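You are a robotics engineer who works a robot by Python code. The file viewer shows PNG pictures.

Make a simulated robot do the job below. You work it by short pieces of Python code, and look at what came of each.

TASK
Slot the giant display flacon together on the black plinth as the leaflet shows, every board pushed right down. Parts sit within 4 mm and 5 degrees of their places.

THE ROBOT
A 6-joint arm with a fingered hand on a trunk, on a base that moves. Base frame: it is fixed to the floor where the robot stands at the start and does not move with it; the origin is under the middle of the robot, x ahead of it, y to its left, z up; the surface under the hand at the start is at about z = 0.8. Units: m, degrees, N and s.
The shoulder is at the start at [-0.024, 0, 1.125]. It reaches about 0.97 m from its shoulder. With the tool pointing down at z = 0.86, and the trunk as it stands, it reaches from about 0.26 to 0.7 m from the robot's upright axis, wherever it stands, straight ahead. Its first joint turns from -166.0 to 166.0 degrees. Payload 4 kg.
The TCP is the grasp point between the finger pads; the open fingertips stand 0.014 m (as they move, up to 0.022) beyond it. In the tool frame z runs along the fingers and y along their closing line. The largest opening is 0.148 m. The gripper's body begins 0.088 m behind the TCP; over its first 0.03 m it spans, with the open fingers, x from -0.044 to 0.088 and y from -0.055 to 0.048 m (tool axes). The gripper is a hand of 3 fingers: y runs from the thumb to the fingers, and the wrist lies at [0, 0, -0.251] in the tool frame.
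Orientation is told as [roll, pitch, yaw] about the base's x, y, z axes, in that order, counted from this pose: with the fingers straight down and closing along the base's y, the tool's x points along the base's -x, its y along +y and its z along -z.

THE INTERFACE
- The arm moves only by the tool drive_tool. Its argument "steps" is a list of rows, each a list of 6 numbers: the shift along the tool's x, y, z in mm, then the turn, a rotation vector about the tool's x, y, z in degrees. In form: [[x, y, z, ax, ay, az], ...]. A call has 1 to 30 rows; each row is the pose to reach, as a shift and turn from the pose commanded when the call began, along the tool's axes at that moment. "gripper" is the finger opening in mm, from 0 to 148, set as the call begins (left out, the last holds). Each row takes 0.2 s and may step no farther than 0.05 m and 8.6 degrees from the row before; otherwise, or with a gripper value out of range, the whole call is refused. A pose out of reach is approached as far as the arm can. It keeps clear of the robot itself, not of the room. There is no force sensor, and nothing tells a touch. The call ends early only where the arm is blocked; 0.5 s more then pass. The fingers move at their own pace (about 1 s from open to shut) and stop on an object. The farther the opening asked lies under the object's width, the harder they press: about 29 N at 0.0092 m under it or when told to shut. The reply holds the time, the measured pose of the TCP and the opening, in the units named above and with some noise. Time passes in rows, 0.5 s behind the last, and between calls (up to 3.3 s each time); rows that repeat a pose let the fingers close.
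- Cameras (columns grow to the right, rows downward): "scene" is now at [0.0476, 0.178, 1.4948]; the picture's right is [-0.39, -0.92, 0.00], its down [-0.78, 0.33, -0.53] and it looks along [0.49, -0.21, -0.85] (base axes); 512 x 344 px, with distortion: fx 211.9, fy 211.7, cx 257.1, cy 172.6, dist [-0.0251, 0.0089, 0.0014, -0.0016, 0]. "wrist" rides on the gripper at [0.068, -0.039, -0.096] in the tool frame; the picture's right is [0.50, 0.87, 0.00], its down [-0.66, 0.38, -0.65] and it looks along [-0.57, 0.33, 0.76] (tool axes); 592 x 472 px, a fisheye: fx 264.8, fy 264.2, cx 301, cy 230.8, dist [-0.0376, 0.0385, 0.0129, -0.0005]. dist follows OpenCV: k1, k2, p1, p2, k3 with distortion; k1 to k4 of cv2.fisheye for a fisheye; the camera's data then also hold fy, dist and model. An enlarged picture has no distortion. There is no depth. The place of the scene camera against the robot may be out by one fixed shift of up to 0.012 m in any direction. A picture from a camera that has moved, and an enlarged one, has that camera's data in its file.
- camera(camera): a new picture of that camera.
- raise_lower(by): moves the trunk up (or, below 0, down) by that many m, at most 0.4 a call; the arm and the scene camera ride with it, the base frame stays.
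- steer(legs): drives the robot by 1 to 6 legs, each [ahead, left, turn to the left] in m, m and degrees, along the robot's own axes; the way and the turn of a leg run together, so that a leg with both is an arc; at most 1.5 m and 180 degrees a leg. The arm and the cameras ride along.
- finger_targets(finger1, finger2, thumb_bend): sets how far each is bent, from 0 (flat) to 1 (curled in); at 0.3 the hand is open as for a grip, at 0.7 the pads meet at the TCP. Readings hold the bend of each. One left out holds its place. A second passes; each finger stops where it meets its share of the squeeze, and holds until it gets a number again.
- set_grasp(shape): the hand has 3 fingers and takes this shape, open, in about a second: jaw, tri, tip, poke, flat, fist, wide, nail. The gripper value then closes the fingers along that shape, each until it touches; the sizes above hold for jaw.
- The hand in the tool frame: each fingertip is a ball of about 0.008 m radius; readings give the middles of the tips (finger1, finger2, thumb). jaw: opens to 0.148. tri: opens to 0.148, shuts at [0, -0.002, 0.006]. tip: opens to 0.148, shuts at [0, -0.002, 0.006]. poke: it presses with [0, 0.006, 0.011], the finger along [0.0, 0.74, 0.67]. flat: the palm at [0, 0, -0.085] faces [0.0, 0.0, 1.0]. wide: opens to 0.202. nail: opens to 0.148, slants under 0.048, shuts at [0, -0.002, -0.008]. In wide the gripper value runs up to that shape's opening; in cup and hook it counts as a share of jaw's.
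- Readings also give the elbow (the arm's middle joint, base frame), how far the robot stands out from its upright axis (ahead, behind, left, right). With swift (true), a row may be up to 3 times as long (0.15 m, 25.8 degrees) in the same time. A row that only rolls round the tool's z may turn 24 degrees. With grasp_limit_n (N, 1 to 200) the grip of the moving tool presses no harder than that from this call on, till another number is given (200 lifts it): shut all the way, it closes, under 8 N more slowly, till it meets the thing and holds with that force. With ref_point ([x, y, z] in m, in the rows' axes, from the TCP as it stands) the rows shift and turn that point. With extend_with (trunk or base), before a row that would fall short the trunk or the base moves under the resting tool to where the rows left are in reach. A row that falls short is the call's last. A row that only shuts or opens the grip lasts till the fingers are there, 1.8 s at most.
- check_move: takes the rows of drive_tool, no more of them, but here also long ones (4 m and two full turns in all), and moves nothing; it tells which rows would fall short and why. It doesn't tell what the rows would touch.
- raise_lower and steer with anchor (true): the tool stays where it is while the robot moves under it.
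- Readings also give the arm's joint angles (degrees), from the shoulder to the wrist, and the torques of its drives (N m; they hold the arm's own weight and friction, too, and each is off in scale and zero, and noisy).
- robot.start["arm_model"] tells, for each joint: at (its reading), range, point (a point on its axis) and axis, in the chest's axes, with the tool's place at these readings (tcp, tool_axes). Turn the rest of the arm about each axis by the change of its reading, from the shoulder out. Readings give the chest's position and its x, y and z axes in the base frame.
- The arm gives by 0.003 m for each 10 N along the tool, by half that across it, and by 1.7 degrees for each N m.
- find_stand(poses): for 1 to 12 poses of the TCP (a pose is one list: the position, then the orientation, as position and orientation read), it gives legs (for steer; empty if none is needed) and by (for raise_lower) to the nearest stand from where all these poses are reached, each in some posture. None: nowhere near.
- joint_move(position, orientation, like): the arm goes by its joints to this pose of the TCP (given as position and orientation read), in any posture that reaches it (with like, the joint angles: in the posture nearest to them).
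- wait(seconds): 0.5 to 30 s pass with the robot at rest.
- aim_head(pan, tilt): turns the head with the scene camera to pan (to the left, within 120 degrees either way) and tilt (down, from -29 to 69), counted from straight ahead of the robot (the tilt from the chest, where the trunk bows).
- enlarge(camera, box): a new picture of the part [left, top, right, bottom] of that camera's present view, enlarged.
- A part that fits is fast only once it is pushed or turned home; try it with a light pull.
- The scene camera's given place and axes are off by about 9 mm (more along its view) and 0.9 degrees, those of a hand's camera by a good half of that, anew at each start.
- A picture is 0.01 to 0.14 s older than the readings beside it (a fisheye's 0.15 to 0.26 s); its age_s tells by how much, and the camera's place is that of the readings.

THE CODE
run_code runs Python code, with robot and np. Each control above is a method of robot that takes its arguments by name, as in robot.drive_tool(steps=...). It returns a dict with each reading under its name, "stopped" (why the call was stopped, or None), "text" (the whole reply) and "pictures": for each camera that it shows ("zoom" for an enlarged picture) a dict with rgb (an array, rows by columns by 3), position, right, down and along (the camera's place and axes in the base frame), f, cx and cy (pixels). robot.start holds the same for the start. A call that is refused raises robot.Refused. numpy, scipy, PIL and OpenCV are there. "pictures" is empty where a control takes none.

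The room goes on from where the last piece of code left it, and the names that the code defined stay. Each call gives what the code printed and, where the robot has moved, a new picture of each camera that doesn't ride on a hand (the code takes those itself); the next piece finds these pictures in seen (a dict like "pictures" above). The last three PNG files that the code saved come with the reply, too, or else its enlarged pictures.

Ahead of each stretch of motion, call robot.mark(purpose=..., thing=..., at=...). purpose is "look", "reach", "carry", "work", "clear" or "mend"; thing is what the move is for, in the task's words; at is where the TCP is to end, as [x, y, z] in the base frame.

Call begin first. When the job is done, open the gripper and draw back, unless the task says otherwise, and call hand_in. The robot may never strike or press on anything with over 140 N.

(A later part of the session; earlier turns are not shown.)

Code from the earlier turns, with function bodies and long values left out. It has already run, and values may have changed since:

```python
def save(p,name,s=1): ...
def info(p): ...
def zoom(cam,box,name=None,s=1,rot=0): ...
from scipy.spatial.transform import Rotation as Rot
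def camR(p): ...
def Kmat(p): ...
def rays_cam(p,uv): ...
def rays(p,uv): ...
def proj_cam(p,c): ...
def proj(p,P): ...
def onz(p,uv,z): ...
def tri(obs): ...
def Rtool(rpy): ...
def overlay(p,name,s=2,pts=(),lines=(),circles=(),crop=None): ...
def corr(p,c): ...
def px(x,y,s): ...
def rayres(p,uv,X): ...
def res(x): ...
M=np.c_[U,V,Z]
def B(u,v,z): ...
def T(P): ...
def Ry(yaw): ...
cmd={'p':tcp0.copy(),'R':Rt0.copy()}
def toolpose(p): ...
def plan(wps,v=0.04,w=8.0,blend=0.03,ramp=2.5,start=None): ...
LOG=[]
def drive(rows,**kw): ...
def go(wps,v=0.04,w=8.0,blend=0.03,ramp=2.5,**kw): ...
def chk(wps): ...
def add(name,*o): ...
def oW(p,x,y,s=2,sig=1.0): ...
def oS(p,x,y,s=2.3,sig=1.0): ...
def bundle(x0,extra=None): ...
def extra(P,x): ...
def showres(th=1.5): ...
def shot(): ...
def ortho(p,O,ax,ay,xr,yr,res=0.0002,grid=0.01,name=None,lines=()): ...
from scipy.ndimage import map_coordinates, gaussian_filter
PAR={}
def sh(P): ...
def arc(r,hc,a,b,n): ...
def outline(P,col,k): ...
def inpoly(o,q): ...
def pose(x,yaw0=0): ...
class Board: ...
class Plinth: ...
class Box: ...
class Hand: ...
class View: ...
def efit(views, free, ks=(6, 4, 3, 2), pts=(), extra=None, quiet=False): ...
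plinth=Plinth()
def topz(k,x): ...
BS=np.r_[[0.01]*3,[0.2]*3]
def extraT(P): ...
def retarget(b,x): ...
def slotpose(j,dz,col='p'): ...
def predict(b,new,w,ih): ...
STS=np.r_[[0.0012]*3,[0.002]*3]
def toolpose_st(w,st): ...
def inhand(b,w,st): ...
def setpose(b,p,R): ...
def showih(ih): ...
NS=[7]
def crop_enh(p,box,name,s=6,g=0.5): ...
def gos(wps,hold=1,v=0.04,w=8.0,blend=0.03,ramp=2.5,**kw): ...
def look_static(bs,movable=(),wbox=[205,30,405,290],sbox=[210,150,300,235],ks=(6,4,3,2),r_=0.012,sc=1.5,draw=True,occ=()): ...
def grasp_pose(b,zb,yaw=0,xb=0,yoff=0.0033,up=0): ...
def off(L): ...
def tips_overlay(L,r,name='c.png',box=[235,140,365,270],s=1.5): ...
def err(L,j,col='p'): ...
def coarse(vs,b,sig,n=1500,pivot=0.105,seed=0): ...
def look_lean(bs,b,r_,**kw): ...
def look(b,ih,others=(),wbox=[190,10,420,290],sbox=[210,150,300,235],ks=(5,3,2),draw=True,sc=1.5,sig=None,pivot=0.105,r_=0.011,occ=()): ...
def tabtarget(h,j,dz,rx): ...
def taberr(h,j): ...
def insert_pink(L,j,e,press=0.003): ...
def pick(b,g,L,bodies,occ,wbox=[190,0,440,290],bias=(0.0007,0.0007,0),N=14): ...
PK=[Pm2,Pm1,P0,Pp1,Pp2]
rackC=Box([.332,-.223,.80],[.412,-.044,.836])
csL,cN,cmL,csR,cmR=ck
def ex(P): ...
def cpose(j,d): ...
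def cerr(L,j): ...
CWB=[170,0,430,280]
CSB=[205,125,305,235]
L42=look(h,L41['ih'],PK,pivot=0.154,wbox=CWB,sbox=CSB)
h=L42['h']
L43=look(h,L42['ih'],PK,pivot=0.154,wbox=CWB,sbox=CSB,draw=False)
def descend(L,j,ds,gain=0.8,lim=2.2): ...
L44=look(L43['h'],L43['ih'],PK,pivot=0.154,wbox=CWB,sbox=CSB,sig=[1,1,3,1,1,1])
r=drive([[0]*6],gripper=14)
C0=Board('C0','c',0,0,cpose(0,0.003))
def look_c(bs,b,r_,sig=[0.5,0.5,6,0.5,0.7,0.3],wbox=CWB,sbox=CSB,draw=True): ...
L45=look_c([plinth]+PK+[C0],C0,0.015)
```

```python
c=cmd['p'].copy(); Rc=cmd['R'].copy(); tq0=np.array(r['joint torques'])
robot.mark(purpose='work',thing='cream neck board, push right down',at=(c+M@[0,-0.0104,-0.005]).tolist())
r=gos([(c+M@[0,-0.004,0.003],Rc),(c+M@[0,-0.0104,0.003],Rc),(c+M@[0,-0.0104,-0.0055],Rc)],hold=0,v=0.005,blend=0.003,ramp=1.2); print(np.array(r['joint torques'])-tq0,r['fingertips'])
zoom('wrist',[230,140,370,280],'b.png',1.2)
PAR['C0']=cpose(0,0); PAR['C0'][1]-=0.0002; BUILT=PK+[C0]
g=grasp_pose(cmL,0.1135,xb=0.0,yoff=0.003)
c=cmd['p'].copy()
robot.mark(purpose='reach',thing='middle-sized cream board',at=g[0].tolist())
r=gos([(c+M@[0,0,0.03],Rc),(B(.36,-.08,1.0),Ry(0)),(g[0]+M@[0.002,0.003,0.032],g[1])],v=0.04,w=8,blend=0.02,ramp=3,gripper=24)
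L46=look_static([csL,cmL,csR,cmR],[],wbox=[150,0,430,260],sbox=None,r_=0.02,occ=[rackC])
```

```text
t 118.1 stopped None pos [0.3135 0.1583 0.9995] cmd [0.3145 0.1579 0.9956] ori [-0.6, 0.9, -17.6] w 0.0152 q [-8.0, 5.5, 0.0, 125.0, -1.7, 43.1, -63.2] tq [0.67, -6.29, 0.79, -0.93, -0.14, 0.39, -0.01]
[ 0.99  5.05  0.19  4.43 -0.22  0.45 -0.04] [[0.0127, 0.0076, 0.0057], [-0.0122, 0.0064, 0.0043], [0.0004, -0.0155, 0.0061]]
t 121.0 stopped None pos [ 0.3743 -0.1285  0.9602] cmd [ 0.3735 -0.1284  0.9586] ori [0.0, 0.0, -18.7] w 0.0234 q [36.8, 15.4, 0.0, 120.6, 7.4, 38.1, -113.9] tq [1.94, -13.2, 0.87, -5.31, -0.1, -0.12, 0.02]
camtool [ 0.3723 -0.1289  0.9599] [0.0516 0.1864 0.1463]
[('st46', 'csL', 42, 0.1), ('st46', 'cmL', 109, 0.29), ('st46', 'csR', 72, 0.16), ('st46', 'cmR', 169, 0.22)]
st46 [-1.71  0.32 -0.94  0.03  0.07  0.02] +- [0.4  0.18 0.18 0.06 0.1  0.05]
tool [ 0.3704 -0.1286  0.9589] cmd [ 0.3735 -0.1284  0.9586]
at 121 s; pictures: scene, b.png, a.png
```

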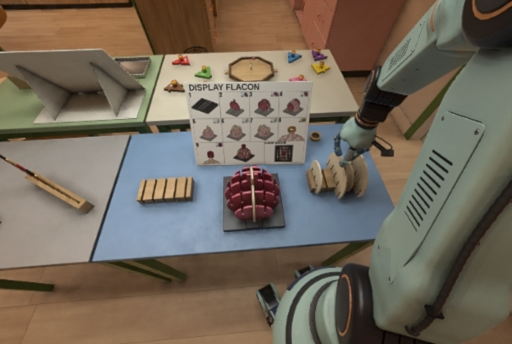

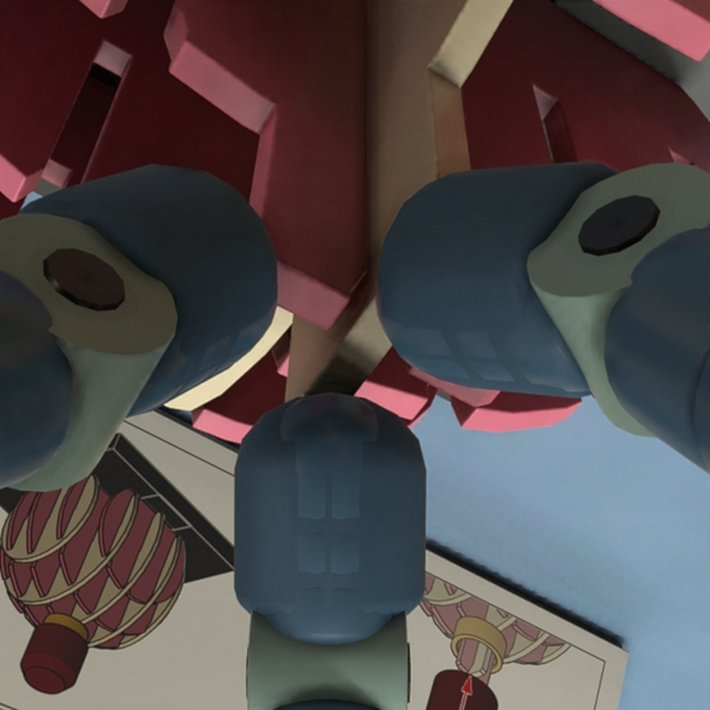

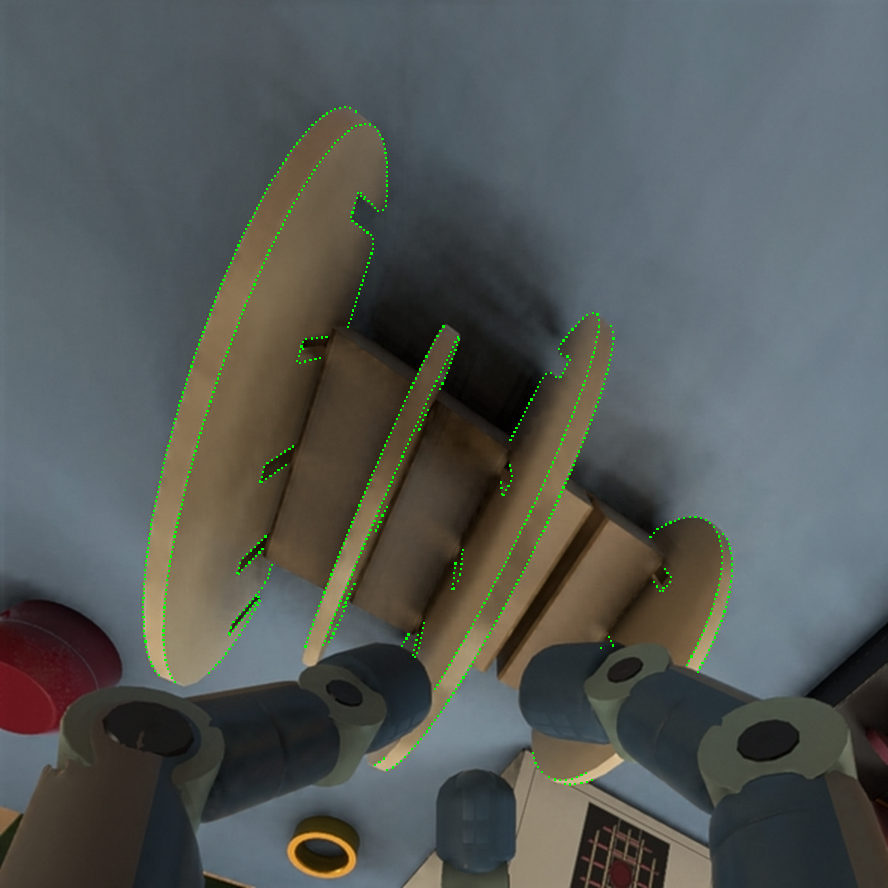

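```python
r,L47,ih=pick(cmL,g,L46,[csL,cmL,csR,cmR],[rackC],wbox=[150,0,430,280],bias=(-0.001,-0.0007,0))
if 0.002<r['gripper_width']<0.007 and abs(ih[0][0])<0.004:
    robot.mark(purpose='carry',thing='middle-sized cream board',at=B(.312,.134,.965).tolist())
    c=T(cmd['p'])
    r=gos([(B(c[0],c[1],1.06),Ry(0)),(B(.326,.05,1.085),Ry(0)),(B(.3135,.133,1.079),Ry(0))],hold=2,v=0.035,w=7.5,blend=0.035,ramp=4)
    print(r['fingertips'],r['bend'])
    hb=Board('hb','c',1,0,np.zeros(6))
    L48=look(hb,ih,BUILT,sig=[1,1,2,4,2,2],pivot=0.113,wbox=CWB,sbox=CSB); e=cerr(L48,-1)
else: tips_overlay(L47,r)
```

```text
t 122.3 stopped None pos [ 0.3728 -0.1316  0.9254] cmd [ 0.3735 -0.1319  0.9264] ori [0.0, 0.1, -18.7] w 0.0234 q [36.8, 19.6, 0.0, 121.5, 8.4, 33.1, -115.1] tq [1.01, -15.19, 0.66, -4.51, 0.03, -0.09, 0.01]
t 123.6 stopped None pos [ 0.3731 -0.1316  0.9257] cmd [ 0.3735 -0.1319  0.9264] ori [0.0, 0.0, -18.7] w 0.0045 q [36.8, 19.6, 0.0, 121.5, 8.4, 33.1, -115.1] tq [1.21, -14.3, 0.66, -4.64, 0.04, -0.12, 0.02]
[[0.0068, 0.0044, 0.005], [-0.0061, 0.004, 0.0063], [0.0, -0.0123, 0.006]] [0.7, 0.7, 0.68]
camtool [ 0.373  -0.1329  0.9251] [-0.0583  0.0088  0.0876]
[('st47', 'csL', 49, 0.15), ('st47', 'cmL', 124, 0.21), ('st47', 'csR', 80, 0.4), ('st47', 'cmR', 196, 0.32)]
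st47 [-2.84  1.21  0.39 -0.05  0.08  0.05] +- [0.34 0.18 0.2  0.06 0.11 0.05]
cmL [ 371.5  -134.49  807.11    0.8     0.08   -0.03] +- [0.65 0.25 0.56 0.15 0.97 0.13]
tool [ 0.37   -0.1317  0.9253] cmd [ 0.3735 -0.1319  0.9264]
in hand [ -1.6  -2.6 118.2] [ 0.91  0.01 -0.15]
t 127.4 stopped None pos [0.315  0.1338 1.0798] cmd [0.3135 0.133  1.079 ] ori [0.0, 0.0, -18.7] w 0.0049 q [-4.5, -4.3, 0.0, 121.4, -0.7, 55.3, -66.6] tq [-0.26, -8.95, 0.79, -6.65, 0.07, -0.13, 0.12]
[[0.0064, 0.0037, 0.0056], [-0.0045, 0.0034, 0.0054], [0.0, -0.0123, 0.006]] [0.71, 0.71, 0.68]
camtool [0.3135 0.1317 1.0806] [ 0.1359  0.1403 -0.0082]
[('st48', 'plinth', 134, 0.14), ('st48', 'h48', 161, 0.19), ('st48', 'Pm2', 62, 0.33), ('st48', 'Pm1', 97, 0.2), ('st48', 'P0', 130, 0.22), ('st48', 'Pp1', 78, 0.32), ('st48', 'Pp2', 23, 0.34), ('st48', 'C0', 15, 0.42), ('s', 'plinth', 96, 0.23), ('s', 'h48', 82, 0.3), ('s', 'Pm2', 77, 0.35), ('s', 'Pm1', 115, 0.36), ('s', 'P0', 117, 0.39), ('s', 'Pp1', 84, 0.39), ('s', 'Pp2', 42, 0.3), ('s', 'C0', 62, 0.43)]
h48 [313.75 133.09 963.06   1.79   0.13  -0.39] +- [0.62 0.16 0.5  0.09 0.87 0.1 ]
st48 [-1.65  1.46 -0.11 -0.04 -0.08  0.13] +- [0.32 0.28 0.29 0.05 0.06 0.05]
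in hand [ -2.1  -0.3 117.5] [ 1.74  0.03 -0.51]
tool [0.3119 0.1333 1.0806] cmd [0.3135 0.133  1.079 ]
err [  1.92   1.91 140.3    1.79   0.13  -0.38]
at 127 s; pictures: scene, a.png, b.png
```

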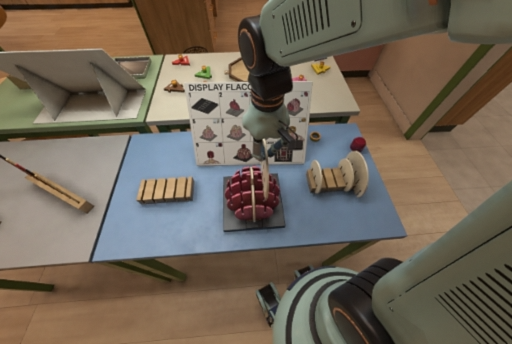

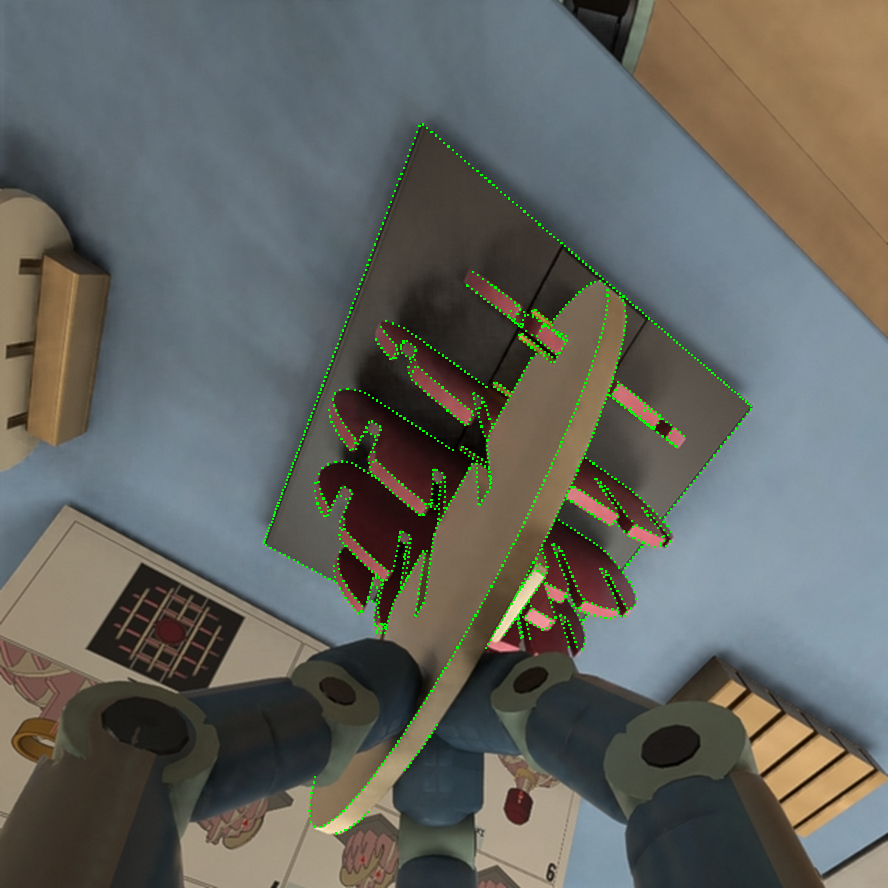

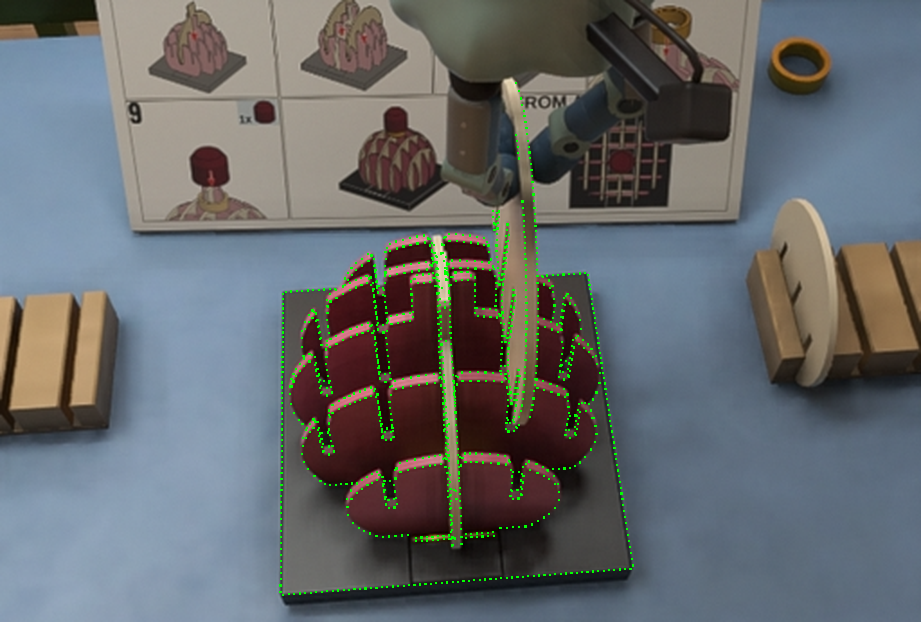

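```python
h=L48['h']; tq0=np.array(r['joint torques'])
r=gos([retarget(h,cpose(-1,0.131)),retarget(h,cpose(-1,0.112))],hold=0,v=0.008,w=0.8,blend=0.003,ramp=1.5); dq=np.array(r['joint torques'])-tq0; print(dq)
if dq[1]<2.2:
    r=gos([(cmd['p']+[0,0,-0.043],cmd['R'])],hold=1,v=0.012,ramp=1.5); print(np.array(r['joint torques'])-tq0)
L49=look(h,L48['ih'],BUILT,pivot=0.113,wbox=CWB,sbox=CSB,draw=False,ks=(6,4,3,2)); e=cerr(L49,-1); L49['vs'][0].draw('a.png',1.6)
```

```text
t 129.0 stopped None pos [0.3113 0.1351 1.05  ] cmd [0.3113 0.1347 1.0506] ori [-1.8, -0.3, -18.7] w 0.0049 q [-6.0, -1.5, 0.0, 124.0, -3.2, 50.5, -63.4] tq [0.16, -9.64, 0.49, -5.91, 0.0, -0.08, 0.02]
[ 0.42 -0.69 -0.3   0.74 -0.07  0.05 -0.1 ]
t 130.3 stopped None pos [0.3114 0.134  1.0085] cmd [0.3113 0.1347 1.0076] ori [-1.8, -0.3, -18.7] w 0.0049 q [-5.8, 2.8, 0.0, 127.2, -3.6, 43.1, -63.0] tq [0.08, -11.0, 0.61, -5.0, -0.01, -0.03, 0.05]
[ 0.34 -2.05 -0.18  1.65 -0.08  0.1  -0.07]
camtool [0.3104 0.1331 1.0072] [ 0.0101  0.1971 -0.338 ]
[('st49', 'plinth', 124, 0.18), ('st49', 'h49', 149, 0.16), ('st49', 'Pm2', 58, 0.46), ('st49', 'Pm1', 128, 0.25), ('st49', 'P0', 92, 0.28), ('st49', 'Pp1', 34, 0.31), ('st49', 'Pp2', 6, 0.32), ('st49', 'C0', 68, 0.18), ('s', 'plinth', 95, 0.24), ('s', 'h49', 50, 0.3), ('s', 'Pm2', 72, 0.37), ('s', 'Pm1', 113, 0.37), ('s', 'P0', 101, 0.37), ('s', 'Pp1', 70, 0.4), ('s', 'Pp2', 29, 0.36), ('s', 'C0', 44, 0.4)]
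h49 [311.69 130.3  890.32   0.1    0.05  -0.35] +- [0.58 0.17 0.47 0.11 0.83 0.1 ]
st49 [-0.84  0.68  0.35  0.04 -0.09  0.11] +- [0.22 0.24 0.18 0.06 0.05 0.04]
in hand [ -2.    0.  117.4] [ 1.9   0.07 -0.51]
tool [0.3097 0.134  1.0077] cmd [0.3113 0.1347 1.0076]
err [-0.14 -0.87 67.56  0.1   0.05 -0.34]
at 130 s; pictures: scene, a.png
```

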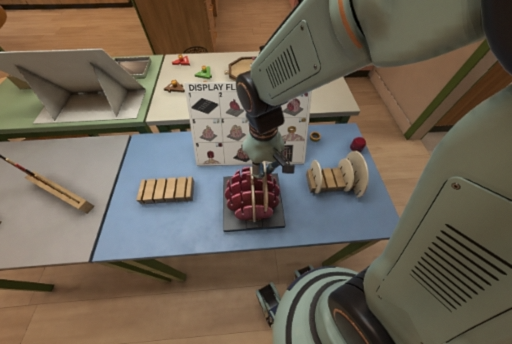

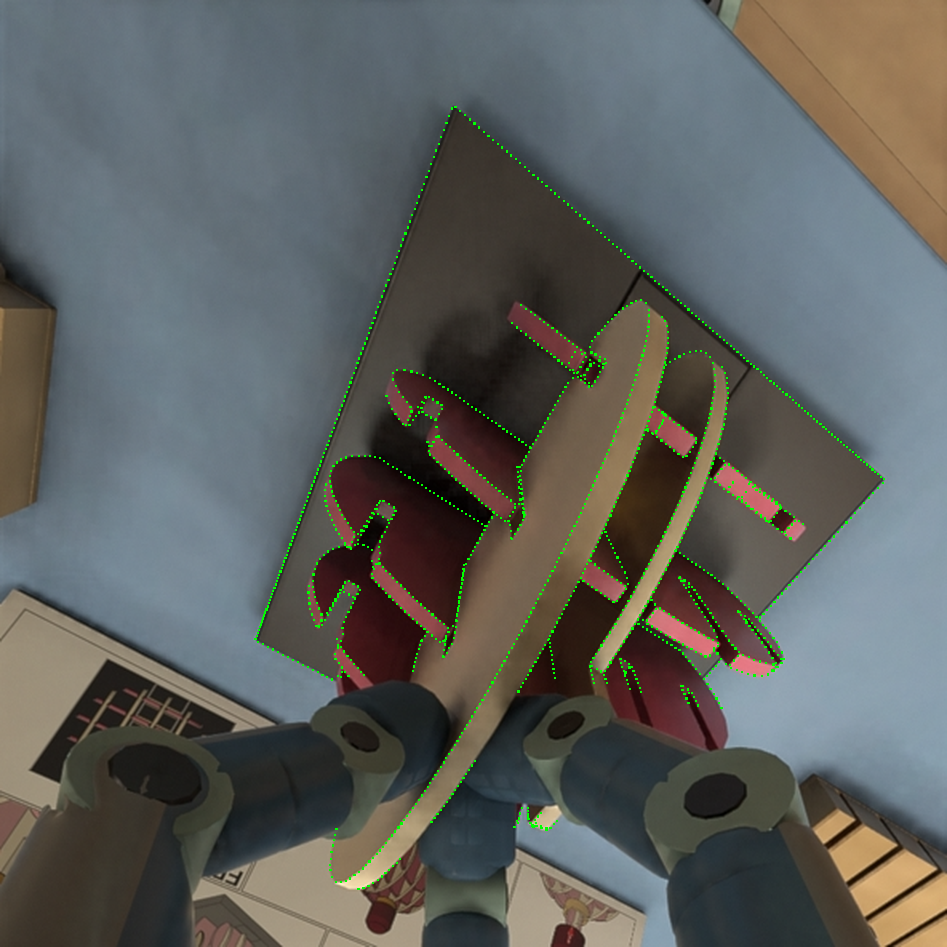

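```python
r,ok=descend(L49,-1,[0.050,0.034,0.023])
if ok:
    r=drive([[0]*6],gripper=14); print(r['fingertips'])
    Cm1=Board('Cm1','c',1,0,cpose(-1,0.003))
    L50=look_c([plinth]+BUILT+[Cm1],Cm1,0.015); cerr(L50,-1)
else:
    L50=look(L49['h'],L49['ih'],BUILT,pivot=0.113,wbox=CWB,sbox=CSB,sig=[1,1,3,1,1,1]); cerr(L50,-1)
```

```text
t 131.6 stopped None pos [0.3116 0.134  0.9898] cmd [0.3114 0.1354 0.9901] ori [-1.8, -0.3, -18.7] w 0.0049 q [-5.9, 4.7, 0.0, 128.3, -3.8, 40.1, -62.7] tq [0.23, -10.84, 0.77, -4.8, -0.02, -0.08, 0.06]
[ 0.15  0.16  0.16  0.2  -0.01 -0.05  0.01] [[0.0064, 0.0037, 0.0056], [-0.0045, 0.0034, 0.0054], [0.0, -0.0123, 0.006]]
t 132.9 stopped None pos [0.3113 0.1346 0.9731] cmd [0.3114 0.1354 0.9741] ori [-1.8, -0.3, -18.7] w 0.0049 q [-5.8, 6.6, 0.0, 129.1, -4.0, 37.3, -62.4] tq [-0.12, -10.93, 0.52, -4.98, -0.11, 0.07, 0.06]
[-0.2   0.07 -0.09  0.02 -0.1   0.1   0.01] [[0.0064, 0.0037, 0.0056], [-0.0045, 0.0034, 0.0054], [0.0, -0.0123, 0.006]]
t 133.7 stopped None pos [0.3121 0.134  0.9621] cmd [0.3114 0.1354 0.9631] ori [-1.8, -0.3, -18.7] w 0.0049 q [-5.7, 8.2, 0.0, 129.4, -4.2, 35.5, -62.3] tq [-0.32, -11.5, 0.53, -4.45, -0.06, -0.09, 0.02]
[-0.4  -0.5  -0.08  0.55 -0.05 -0.06 -0.03] [[0.0064, 0.0037, 0.0056], [-0.0045, 0.0034, 0.0054], [0.0, -0.0123, 0.006]]
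t 134.8 stopped None pos [0.3118 0.134  0.9619] cmd [0.3114 0.1354 0.9631] ori [-1.8, -0.3, -18.7] w 0.0118 q [-5.7, 8.2, 0.0, 129.4, -4.2, 35.4, -62.3] tq [0.42, -11.99, 0.66, -4.53, 0.03, -0.07, -0.02]
[[0.0092, 0.0063, 0.0049], [-0.0085, 0.007, 0.0042], [-0.0001, -0.0149, 0.0062]]
camtool [0.3118 0.1333 0.9627] [ 0.0413  0.0454 -0.3076]
[('st50', 'plinth', 142, 0.34), ('st50', 'Pm2', 76, 0.99), ('st50', 'Pm1', 164, 0.75), ('st50', 'P0', 104, 0.43), ('st50', 'Pp1', 34, 0.4), ('st50', 'Pp2', 6, 0.9), ('st50', 'C0', 97, 0.43), ('st50', 'Cm1', 113, 0.33), ('s', 'plinth', 85, 0.34), ('s', 'Pm2', 69, 0.4), ('s', 'Pm1', 115, 0.43), ('s', 'P0', 95, 0.54), ('s', 'Pp1', 61, 0.44), ('s', 'Pp2', 29, 0.56), ('s', 'C0', 41, 0.42), ('s', 'Cm1', 30, 0.29)]
Cm1 [311.89 131.99 829.68   0.49   0.37  -0.16] +- [0.44 0.23 0.56 0.13 0.62 0.13]
st50 [-3.18  1.65 -1.75 -0.19 -0.32  0.11] +- [0.19 0.18 0.12 0.05 0.05 0.04]
tool [0.3091 0.1347 0.9613] cmd [0.3114 0.1354 0.9631]
err [ 0.06  0.81  6.92  0.49  0.37 -0.15]
at 135 s; pictures: scene, a.png
```

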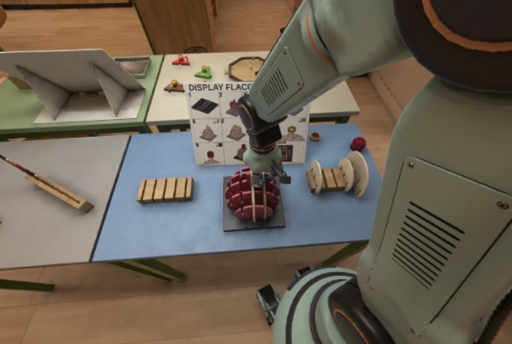

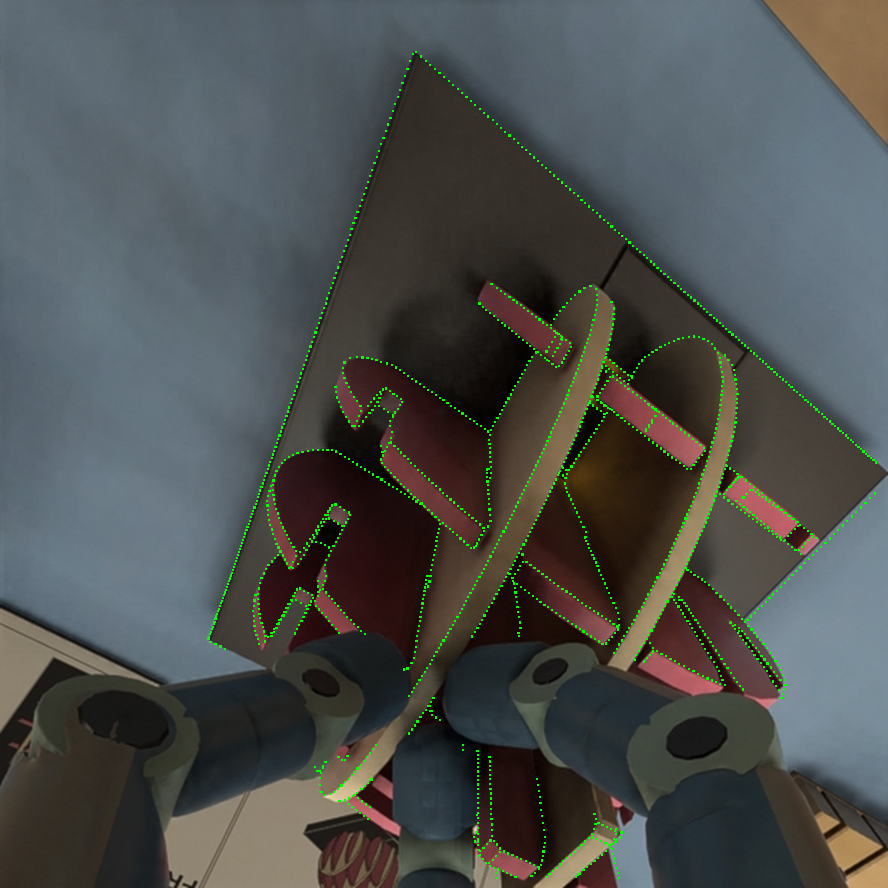

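```python
def press_top(b,j,top,L,up=0.007,extra=0.004):
    c=cmd['p'].copy(); Rc=cmd['R'].copy(); tq0=np.array(LOG[-1]['joint torques']); tp,tR=toolpose_st(L['w'],L['st'])
    f=T(tp+tR@[0,0.0072,0.0055]); x=cpose(j,0); d=np.array([0,x[1]-f[1],x[2]+top+0.0075-extra-f[2]]); print('press shift',d)
    robot.mark(purpose='work',thing='cream board, push right down',at=(c+M@d).tolist())
    r=gos([(c+M@[0,0.15*d[1],up],Rc),(c+M@[0,d[1],up],Rc),(c+M@d,Rc)],hold=0,v=0.006,blend=0.004,ramp=1.2); print(np.array(r['joint torques'])-tq0,r['fingertips'])
    return r
r=press_top(Cm1,-1,0.122,L50,up=0.008)
PAR['Cm1']=cpose(-1,0.001)
L51=look_c([plinth]+BUILT+[Cm1],Cm1,0.015,sig=[0.5,0.5,2,0.5,0.5,0.3]); cerr(L51,-1); L51['vs'][1].draw('b.png',1.8)
```

```text
press shift [ 0.     -0.0106 -0.0073]
t 136.9 stopped None pos [0.3123 0.1261 0.9581] cmd [0.3114 0.1249 0.9558] ori [-1.5, -0.6, -18.7] w 0.0143 q [-4.2, 8.1, 0.0, 130.6, -3.9, 34.0, -64.0] tq [0.36, -8.05, 0.44, -1.13, 0.04, 0.43, -0.05]
[-0.06  3.94 -0.22  3.4   0.01  0.5  -0.03] [[0.0123, 0.0072, 0.0051], [-0.011, 0.0067, 0.0051], [-0.0001, -0.0149, 0.0062]]
camtool [0.3122 0.1232 0.9584] [ 0.1392 -0.2614 -0.4123]
[('st51', 'plinth', 110, 0.38), ('st51', 'Pm2', 33, 1.34), ('st51', 'Pm1', 58, 0.79), ('st51', 'P0', 65, 1.13), ('st51', 'Pp1', 27, 0.8), ('st51', 'Pp2', 11, 1.01), ('st51', 'C0', 62, 1.08), ('st51', 'Cm1', 80, 0.29), ('s', 'plinth', 91, 0.36), ('s', 'Pm2', 71, 0.4), ('s', 'Pm1', 115, 0.42), ('s', 'P0', 99, 0.51), ('s', 'Pp1', 63, 0.43), ('s', 'Pp2', 32, 0.5), ('s', 'C0', 61, 0.46), ('s', 'Cm1', 20, 0.33)]
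Cm1 [312.94 131.48 824.01   0.47   1.17  -0.2 ] +- [0.46 0.32 0.6  0.16 0.64 0.2 ]
st51 [-0.15  1.77  0.95 -0.02 -0.04  0.08] +- [0.27 0.25 0.2  0.06 0.08 0.07]
tool [0.3121 0.125  0.9594] cmd [0.3114 0.1249 0.9558]
err [ 1.11  0.3   1.26  0.47  1.17 -0.19]
at 137 s; pictures: scene, a.png, b.png
```

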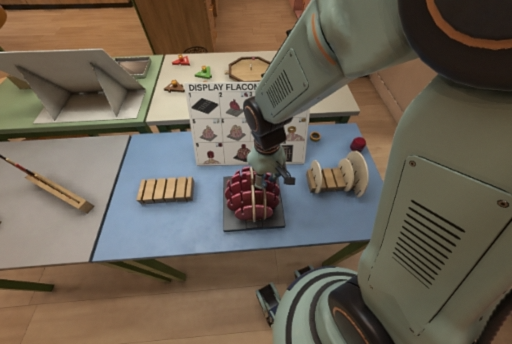

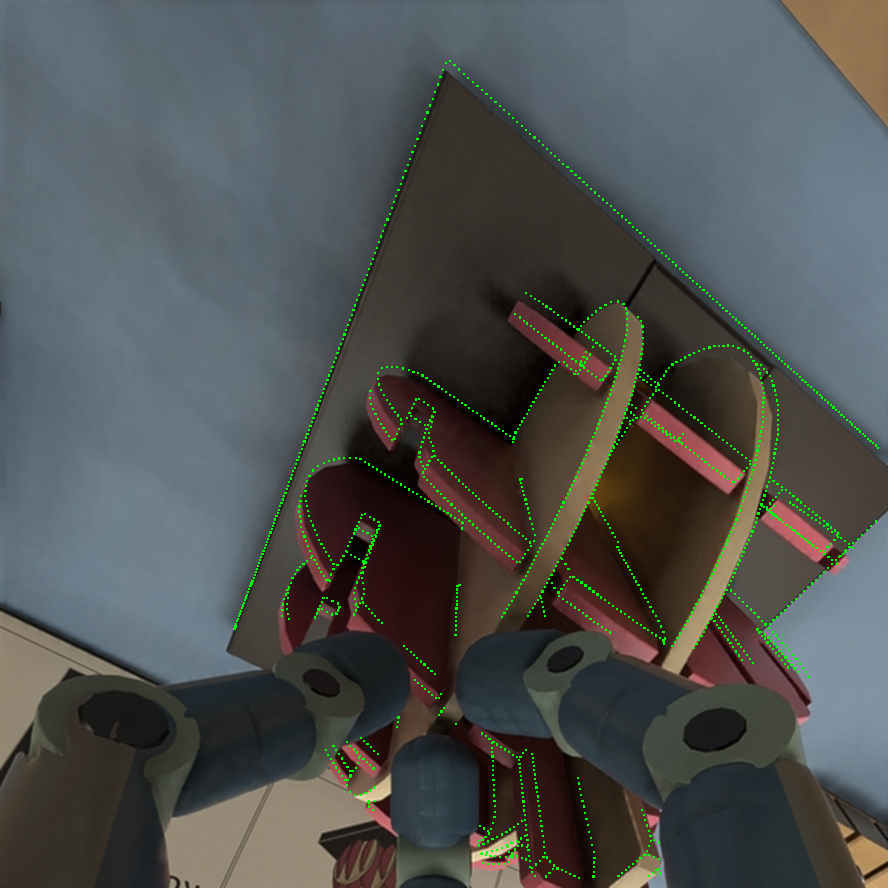

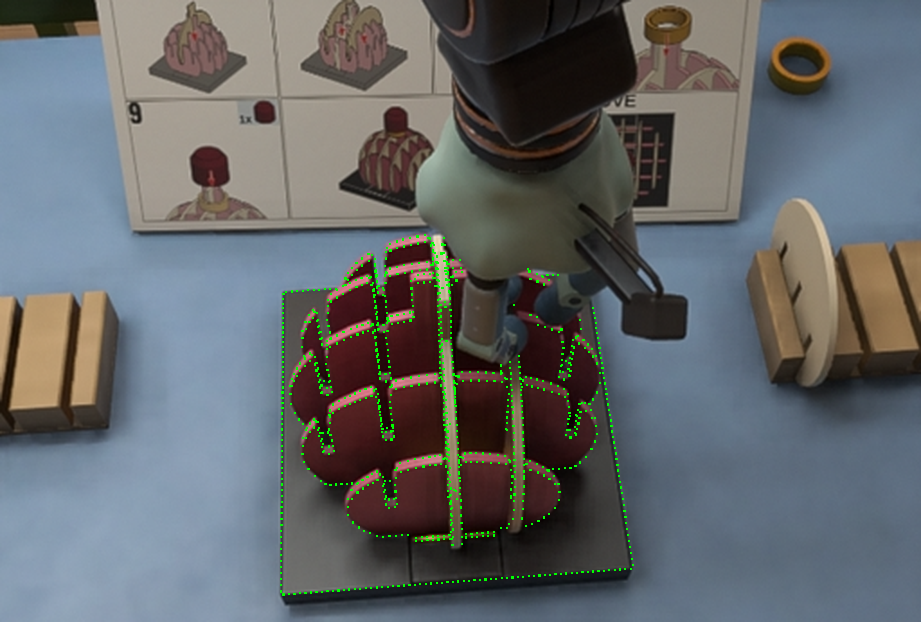

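```python
def coarse_st(v,bodies,occ,sig=0.0025,seed=1):
    rng=np.random.default_rng(seed); PAR[v.st]=np.zeros(6)
    sv=View.__new__(View); sv.__dict__=dict(v.__dict__); sv.bodies=list(bodies); sv.occ=list(occ); X=[];N=[]
    for b,I,TT,uv,nn in sv.sample(PAR,step=8):
        A,Bq=b.segs(PAR); X.append(A[I]+(Bq-A)[I]*TT[:,None]); N.append(nn)
    X=np.vstack(X); nn=np.vstack(N); c=sv.cam(PAR); Rc=camR(c)
    G=[(np.array([gaussian_filter(im,s_,order=(0,1)) for im in v.im]),np.array([gaussian_filter(im,s_,order=(1,0)) for im in v.im])) for s_ in(2.0,1.0)]
    def score(d,l):
        uv=np.round(proj_cam(c,(X-c['position']-M@d)@Rc)).astype(int); gx,gy=G[l]; h,w=gx.shape[1:]; x=np.clip(uv[:,0],0,w-1); y=np.clip(uv[:,1],0,h-1)
        return np.sqrt(np.minimum(np.linalg.norm(gx[:,y,x]*nn[:,0]+gy[:,y,x]*nn[:,1],axis=0),8)).mean()
    mu=np.zeros(3); C=np.eye(3)*sig**2
    for it in range(5):
        D=rng.multivariate_normal(mu,C,600 if it==0 else 150); sc=np.array([score(d,0 if it<3 else 1) for d in D]); E=D[np.argsort(-sc)[:10]]; mu=E.mean(0); C=np.cov(E.T)*1.5+np.eye(3)*(0.0001)**2
    PAR[v.st]=np.r_[mu,0,0,0]
STS=np.r_[[0.0018]*3,[0.002]*3]
def station(z,st,bodies,occ):
    v=View(z,'w',st,bodies,occ); coarse_st(v,bodies,occ); efit([v],{st:(0,STS)},ks=(4,3,2),quiet=True)
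vs=L51['vs']; station(vs[0].p,L51['st'],[plinth]+BUILT,vs[0].occ+[Cm1])
JP=dict(Pm2=-2,Pm1=-1,P0=0,Pp1=1,Pp2=2); JC=dict(C0=0,Cm1=-1,Cp1=1,Cm2=-2,Cp2=2)
def allfree(bs,zs=0.0003):
    fr={}
    for b in bs:
        if b.name in JP: fr[b.name]=(np.array(slotpose(JP[b.name],0)),np.r_[0.0005,0.0007,0.0003,0.01,0.002,0.006])
        elif b.name in JC: fr[b.name]=(cpose(JC[b.name],0),np.r_[0.0007,0.0007,0.01,0.01,0.004,0.006])
    return fr
PAR['Cm1']=cpose(-1,0.0)
efit(vs,{**allfree(BUILT+[Cm1]),L51['st']:(0,STS),'plinth':(PAR['plinth'].copy(),np.r_[0.0005,0.0005,0.0001,0.002])},ks=(4,3,2)); vs[0].draw('a.png',1.6)
```

```text
[('st51', 'plinth', 129, 0.22), ('st51', 'Pm2', 78, 0.35), ('st51', 'Pm1', 136, 0.25), ('st51', 'P0', 104, 0.37), ('st51', 'Pp1', 36, 0.29), ('st51', 'Pp2', 16, 0.13), ('st51', 'C0', 95, 0.25), ('st51', 'Cm1', 92, 0.22), ('s', 'plinth', 91, 0.19), ('s', 'Pm2', 68, 0.29), ('s', 'Pm1', 115, 0.32), ('s', 'P0', 102, 0.38), ('s', 'Pp1', 64, 0.38), ('s', 'Pp2', 32, 0.31), ('s', 'C0', 61, 0.43), ('s', 'Cm1', 26, 0.29)]
Pm2 [243.93 165.55 822.89  -0.15  -0.02  -0.14] +- [0.31 0.24 0.26 0.21 0.11 0.13]
Pm1 [278.1  165.21 822.72  -0.03   0.02  -0.03] +- [0.19 0.19 0.26 0.12 0.1  0.1 ]
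P0 [311.94 165.07 822.75  -0.51   0.02  -0.09] +- [0.27 0.19 0.26 0.14 0.09 0.18]
Pp1 [345.87 165.03 822.71   0.21  -0.03  -0.  ] +- [0.39 0.22 0.28 0.25 0.11 0.24]
Pp2 [379.9  165.33 822.81   0.3   -0.     0.  ] +- [0.44 0.29 0.28 0.35 0.11 0.31]
C0 [312.27 165.29 822.94   0.1    0.09  -0.14] +- [0.23 0.32 0.43 0.16 0.15 0.16]
Cm1 [311.94 131.75 823.1    0.54   0.    -0.16] +- [0.26 0.27 0.6  0.14 0.22 0.16]
st51 [-2.07  1.71  0.26 -0.01  0.01  0.12] +- [0.32 0.27 0.25 0.08 0.08 0.07]
plinth [311.46 165.42 822.76  -0.04] +- [0.17 0.16 0.1  0.07]
at 137 s; pictures: a.png
```

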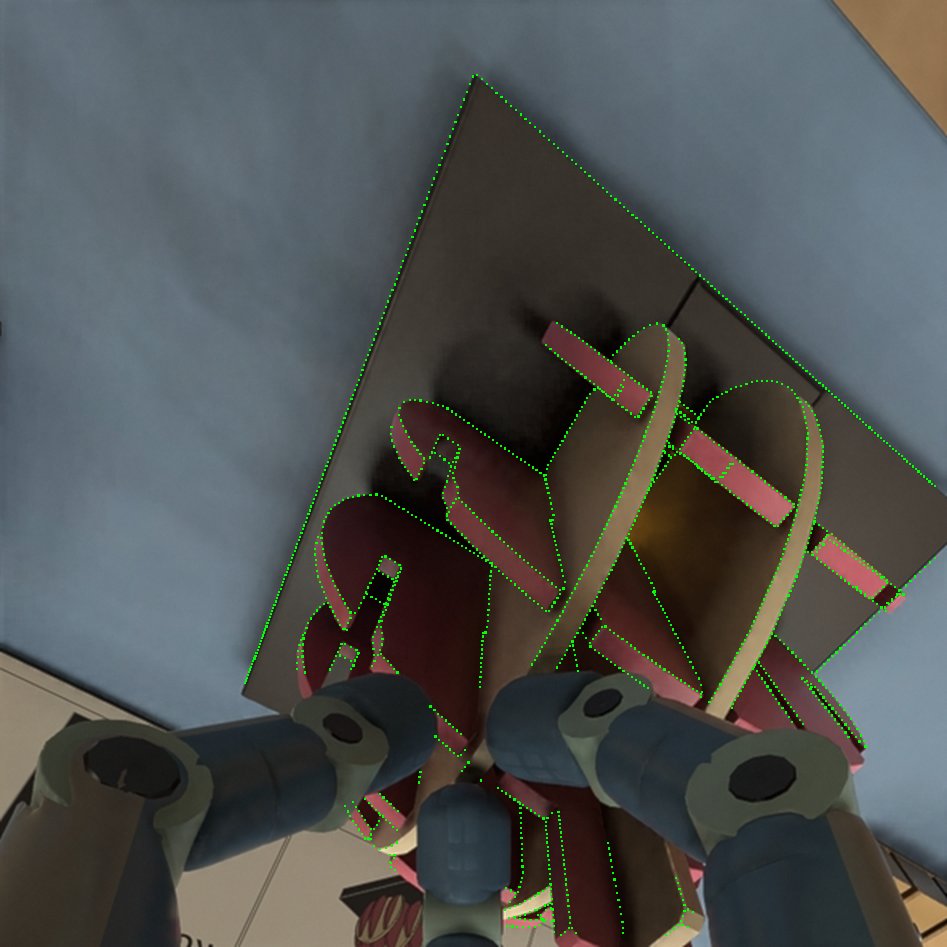

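```python
BUILT=BUILT+[Cm1]
def plan(wps,v=0.04,w=8.0,blend=0.03,ramp=2.5,start=None):
    p0,Rs=(cmd['p'],cmd['R']) if start is None else start
    Q=[np.zeros(6)]
    for p,R in wps:
        rv=Rot.from_matrix(Rs.T@R).as_rotvec(degrees=True); n=np.linalg.norm(rv)
        if n>90 and rv@Q[-1][3:]<0: rv=rv-360*rv/n
        Q.append(np.r_[Rs.T@(np.array(p)-p0),rv])
    Q=np.array(Q); D=[Q[0]]
    for i in range(1,len(Q)-1):
        a,b,c=Q[i-1:i+2]; la=np.linalg.norm((b-a)[:3]); lc=np.linalg.norm((c-b)[:3])
        fa=min(0.5,blend/max(la,1e-6)); fc=min(0.5,blend/max(lc,1e-6)); s=b+(a-b)*fa; e=b+(c-b)*fc
        for t in np.linspace(0,1,12): D.append((1-t)**2*s+2*t*(1-t)*b+t*t*e)
    D.append(Q[-1]); D=np.array(D); d=np.diff(D,axis=0)
    ds=np.maximum(np.linalg.norm(d[:,:3],axis=1)/v,np.linalg.norm(d[:,3:],axis=1)/w)+1e-9; S_=np.r_[0,np.cumsum(ds)]
    n=1
    while True:
        k=np.arange(n)+0.5; sp=np.minimum(1,np.minimum(k,n-k)/ramp)
        if sp.sum()>=S_[-1]: break
        n+=1
    s=np.cumsum(sp)/sp.sum()*S_[-1]
    rows=np.array([np.interp(s,S_,D[:,j]) for j in range(6)]).T; rows[:,:3]*=1000
    return rows
def look_static(bs,movable=(),wbox=[150,0,430,260],sbox=None,ks=(4,3,2),r_=0.012,sc=1.4,draw=True,occ=()):
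    n=NS[0]; NS[0]+=1; st='st%d'%n
    w=shot(); z=zoom('wrist',wbox); H=Hand(*toolpose(w),r_); vs=[View(z,'w',st,bs,[H]+list(occ))]
    fixed=[b for b in bs if b not in movable]
    station(z,st,fixed or bs,[H]+(list(movable) if fixed else [])+list(occ))
    fr={st:(0,STS)}; fr.update({b.name:(None,np.r_[0.001,0.001,0.001,0.03,0.01,0.02]) for b in movable}); efit(vs,fr,ks=ks)
    print('tool',T(toolpose_st(w,st)[0]),'cmd',T(cmd['p']))
    if draw: vs[0].draw('a.png',sc)
    return dict(w=w,st=st,vs=vs)
def look(b,ih,others=(),wbox=CWB,sbox=CSB,ks=(5,3,2),draw=True,sc=1.5,sig=None,pivot=0.105,r_=0.011,occ=()):
    n=NS[0]; NS[0]+=1; st='st%d'%n
    w=shot(); z=zoom('wrist',wbox); zs=zoom('scene',sbox) if sbox else None
    h=Board('h%d'%n,b.col,b.k,b.yaw0,np.zeros(6)); tp,tR=toolpose(w); setpose(h,tp+tR@ih[0],tR@ih[1]); H=Hand(tp,tR,r_)
    station(z,st,[plinth]+list(others),[H,h])
    tp,tR=toolpose_st(w,st); setpose(h,tp+tR@ih[0],tR@ih[1])
    vs=[View(z,'w',st,[plinth,h]+list(others),[H])]+([View(zs,'s',None,[plinth,h]+list(others),[H]+list(occ))] if zs else [])
    if sig: coarse(vs,h,sig,pivot=pivot,n=1000)
    efit(vs,{h.name:(None,BS),st:(0,STS)},ks=ks)
    ih2=inhand(h,w,st); showih(ih2); print('tool',T(toolpose_st(w,st)[0]),'cmd',T(cmd['p']))
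    if draw:
        vs[0].draw('a.png',sc)
        if zs and draw>1: vs[1].draw('b.png',sc*1.2)
    return dict(w=w,st=st,h=h,ih=ih2,vs=vs)
def look_c(bs,b,r_,sig=[0.5,0.5,6,0.5,0.7,0.3],wbox=CWB,sbox=CSB,draw=True):
    n=NS[0]; NS[0]+=1; st='st%d'%n
    w=shot(); z=zoom('wrist',wbox); H=Hand(*toolpose(w),r_)
    vs=[View(z,'w',st,bs,[H])]+([View(zoom('scene',sbox),'s',None,bs,[H])] if sbox else [])
    station(z,st,[x for x in bs if x is not b],[H,b])
    x0=PAR[b.name].copy(); coarse(vs,b,sig,pivot=0,n=800); x0[2]=PAR[b.name][2]
    efit(vs,{b.name:(x0,np.r_[0.0007,0.0007,0.02,0.01,0.01,0.01]),st:(0,STS)},ks=(5,3,2)); print('tool',T(toolpose_st(w,st)[0]),'cmd',T(cmd['p']))
    if draw: vs[0].draw('a.png',1.5)
    return dict(w=w,st=st,vs=vs,h=b)
g=grasp_pose(cmR,0.1135,yaw=-180,xb=0.0,yoff=0.003)
c=cmd['p'].copy(); Rc=cmd['R'].copy()
wp=[(c+M@[0,-0.008,0.045],Rc),(B(.345,-.04,1.01),Ry(-90)),(B(.37,-.185,0.99),Ry(-170)),(g[0]+M@[0.002,-0.001,0.032],g[1])]
rows=plan(wp,v=0.04,w=8.3,blend=0.025,ramp=2.5); print(len(rows)); print(robot.check_move(steps=rows[:30].tolist())['text'])
if len(rows)<=29:
    robot.mark(purpose='reach',thing='middle-sized cream board',at=g[0].tolist())
    r=drive(np.vstack([rows,rows[-1:]]),gripper=24)
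    L52=look_static([csL,csR,cmR],[],wbox=[150,0,430,260],r_=0.02,occ=[rackC])
```

```text
25
every row is in reach
fingertips at the last pose, as now bent (base frame): [[0.295, -0.33, 0.953], [0.273, -0.322, 0.953], [0.291, -0.305, 0.952]]
t 142.3 stopped None pos [ 0.3735 -0.211   0.9588] cmd [ 0.3737 -0.2103  0.9586] ori [-0.2, -0.1, 161.4] w 0.0228 q [47.1, 19.9, 0.0, 114.5, 8.5, 40.9, 55.1] tq [1.31, -14.92, 0.79, -4.82, 0.0, -0.12, 0.03]
camtool [ 0.3737 -0.2106  0.9589] [ 0.034  -0.0135  0.1277]
[('st52', 'csL', 48, 0.28), ('st52', 'csR', 64, 0.2), ('st52', 'cmR', 111, 0.2)]
st52 [-4.12  0.65 -0.82  0.12  0.06  0.08] +- [0.43 0.24 0.31 0.07 0.11 0.06]
tool [ 0.3695 -0.2098  0.958 ] cmd [ 0.3737 -0.2103  0.9586]
at 142 s; pictures: scene, a.png
```

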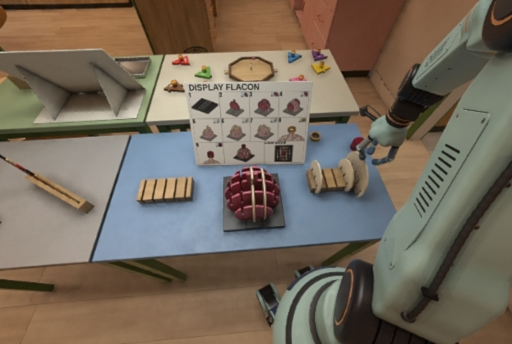

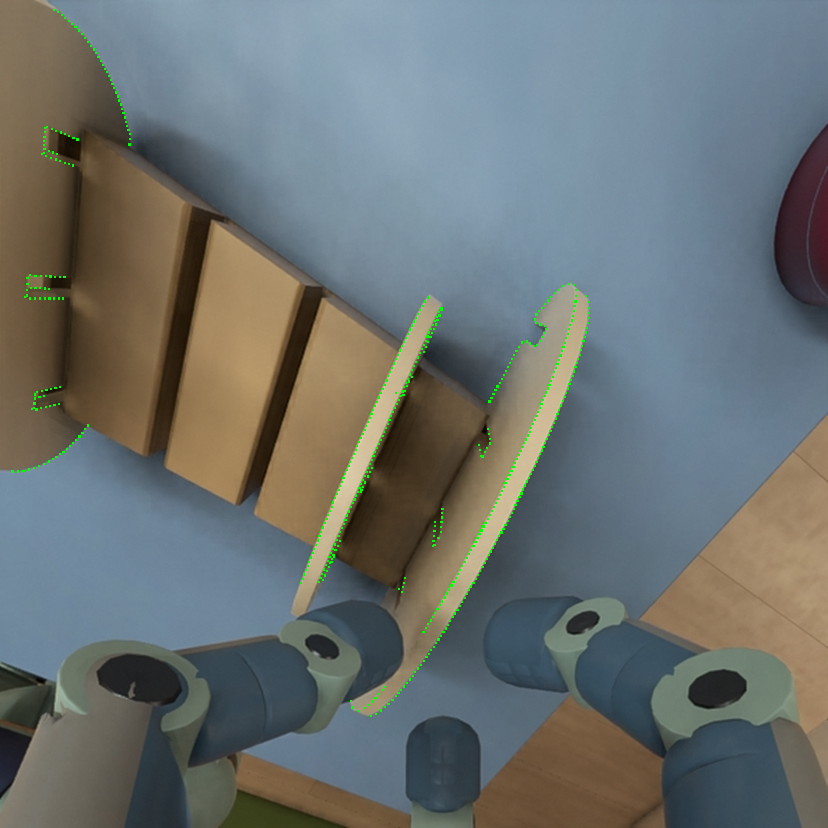

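```python
r,L53,ih=pick(cmR,g,L52,[csL,csR,cmR],[rackC],wbox=[150,0,430,280],bias=(-0.0005,0,0))
if 0.002<r['gripper_width']<0.007 and abs(ih[0][0])<0.004:
    robot.mark(purpose='carry',thing='middle-sized cream board',at=B(.312,.196,.965).tolist())
    c=T(cmd['p'])
    r=gos([(B(c[0],c[1],1.06),Ry(-180)),(B(.33,.06,1.135),Ry(-180)),(B(.3145,.199,1.135),Ry(-180)),(B(.3145,.1985,1.079),Ry(-180))],hold=2,v=0.035,w=7.5,blend=0.022,ramp=4)
    print(r['fingertips'],r['bend'])
    hb=Board('hb','c',1,-180,np.zeros(6))
    # held board is seen from its other face: keep the same in-hand pose, turned half round
    ih=(ih[0],ih[1]@np.diag([-1.,-1,1])); showih(ih)
    L54=look(hb,ih,BUILT,sig=[1,1,2,4,1,2],pivot=0.113,draw=2); e=cerr(L54,1)
else: tips_overlay(L53,r)
```

```text
t 143.6 stopped None pos [ 0.3763 -0.2097  0.9277] cmd [ 0.3754 -0.2098  0.9272] ori [-0.1, -0.2, 161.2] w 0.0228 q [46.4, 23.6, 0.0, 115.1, 9.2, 36.5, 55.3] tq [1.49, -15.27, 0.66, -4.4, 0.16, -0.12, 0.07]
t 144.7 stopped None pos [ 0.3763 -0.2096  0.9277] cmd [ 0.3754 -0.2098  0.9272] ori [-0.1, -0.2, 161.2] w 0.003 q [46.4, 23.6, 0.0, 115.2, 9.2, 36.5, 55.2] tq [1.63, -15.31, 0.41, -4.44, 0.08, -0.11, 0.04]
[[0.0066, 0.0053, 0.0061], [-0.0059, 0.0051, 0.0067], [0.0, -0.0112, 0.0073]] [0.69, 0.7, 0.68]
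camtool [ 0.377  -0.2082  0.9253] [ 0.0789 -0.0538 -0.1957]
[('st53', 'csL', 15, 0.11), ('st53', 'csR', 71, 0.11), ('st53', 'cmR', 127, 0.18)]
st53 [-5.17 -1.46  1.33  0.    0.07  0.02] +- [0.49 0.21 0.61 0.08 0.11 0.08]
cmR [ 371.62 -206.33  807.13   -0.13   -0.02   -0.16] +- [0.48 0.28 0.67 0.14 0.47 0.15]
tool [ 0.3717 -0.2097  0.9267] cmd [ 0.3754 -0.2098  0.9272]
in hand [  0.   -3.2 119.6] [  0.1   -0.36 179.98]
t 149.7 stopped None pos [0.3144 0.1983 1.0776] cmd [0.3145 0.1985 1.079 ] ori [-0.1, -0.2, 161.2] w 0.003 q [-13.7, 0.5, 0.0, 116.3, -2.1, 55.9, 123.6] tq [0.02, -11.4, 0.45, -6.33, 0.08, -0.08, -0.03]
[[0.0048, 0.0047, 0.0054], [-0.0052, 0.0048, 0.0048], [0.0005, -0.0109, 0.007]] [0.71, 0.71, 0.69]
in hand [  0.   -3.2 119.6] [ 0.23  0.07 -0.02]
camtool [0.3143 0.1985 1.0776] [-0.0377 -0.0722 -0.1499]
[('st54', 'plinth', 126, 0.25), ('st54', 'h54', 162, 0.23), ('st54', 'Pm2', 22, 0.26), ('st54', 'Pm1', 68, 0.31), ('st54', 'P0', 114, 0.26), ('st54', 'Pp1', 86, 0.28), ('st54', 'Pp2', 51, 0.41), ('st54', 'C0', 16, 0.24), ('st54', 'Cm1', 50, 0.29), ('s', 'plinth', 95, 0.17), ('s', 'h54', 78, 0.29), ('s', 'Pm2', 68, 0.26), ('s', 'Pm1', 100, 0.28), ('s', 'P0', 103, 0.35), ('s', 'Pp1', 74, 0.39), ('s', 'Pp2', 32, 0.32), ('s', 'C0', 62, 0.42), ('s', 'Cm1', 39, 0.36)]
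h54 [313.19 195.84 958.49   2.76  -0.07  -0.96] +- [0.51 0.14 0.47 0.09 0.74 0.09]
st54 [-0.54 -0.16 -0.72 -0.    0.27 -0.02] +- [0.33 0.29 0.26 0.05 0.06 0.05]
in hand [  0.3   2.5 118.7] [ 2.74  0.13 -0.79]
tool [0.3133 0.1984 1.0772] cmd [0.3145 0.1985 1.079 ]
err [  1.61  -3.43 135.74   2.76  -0.07  -0.92]
at 150 s; pictures: scene, a.png, b.png
```

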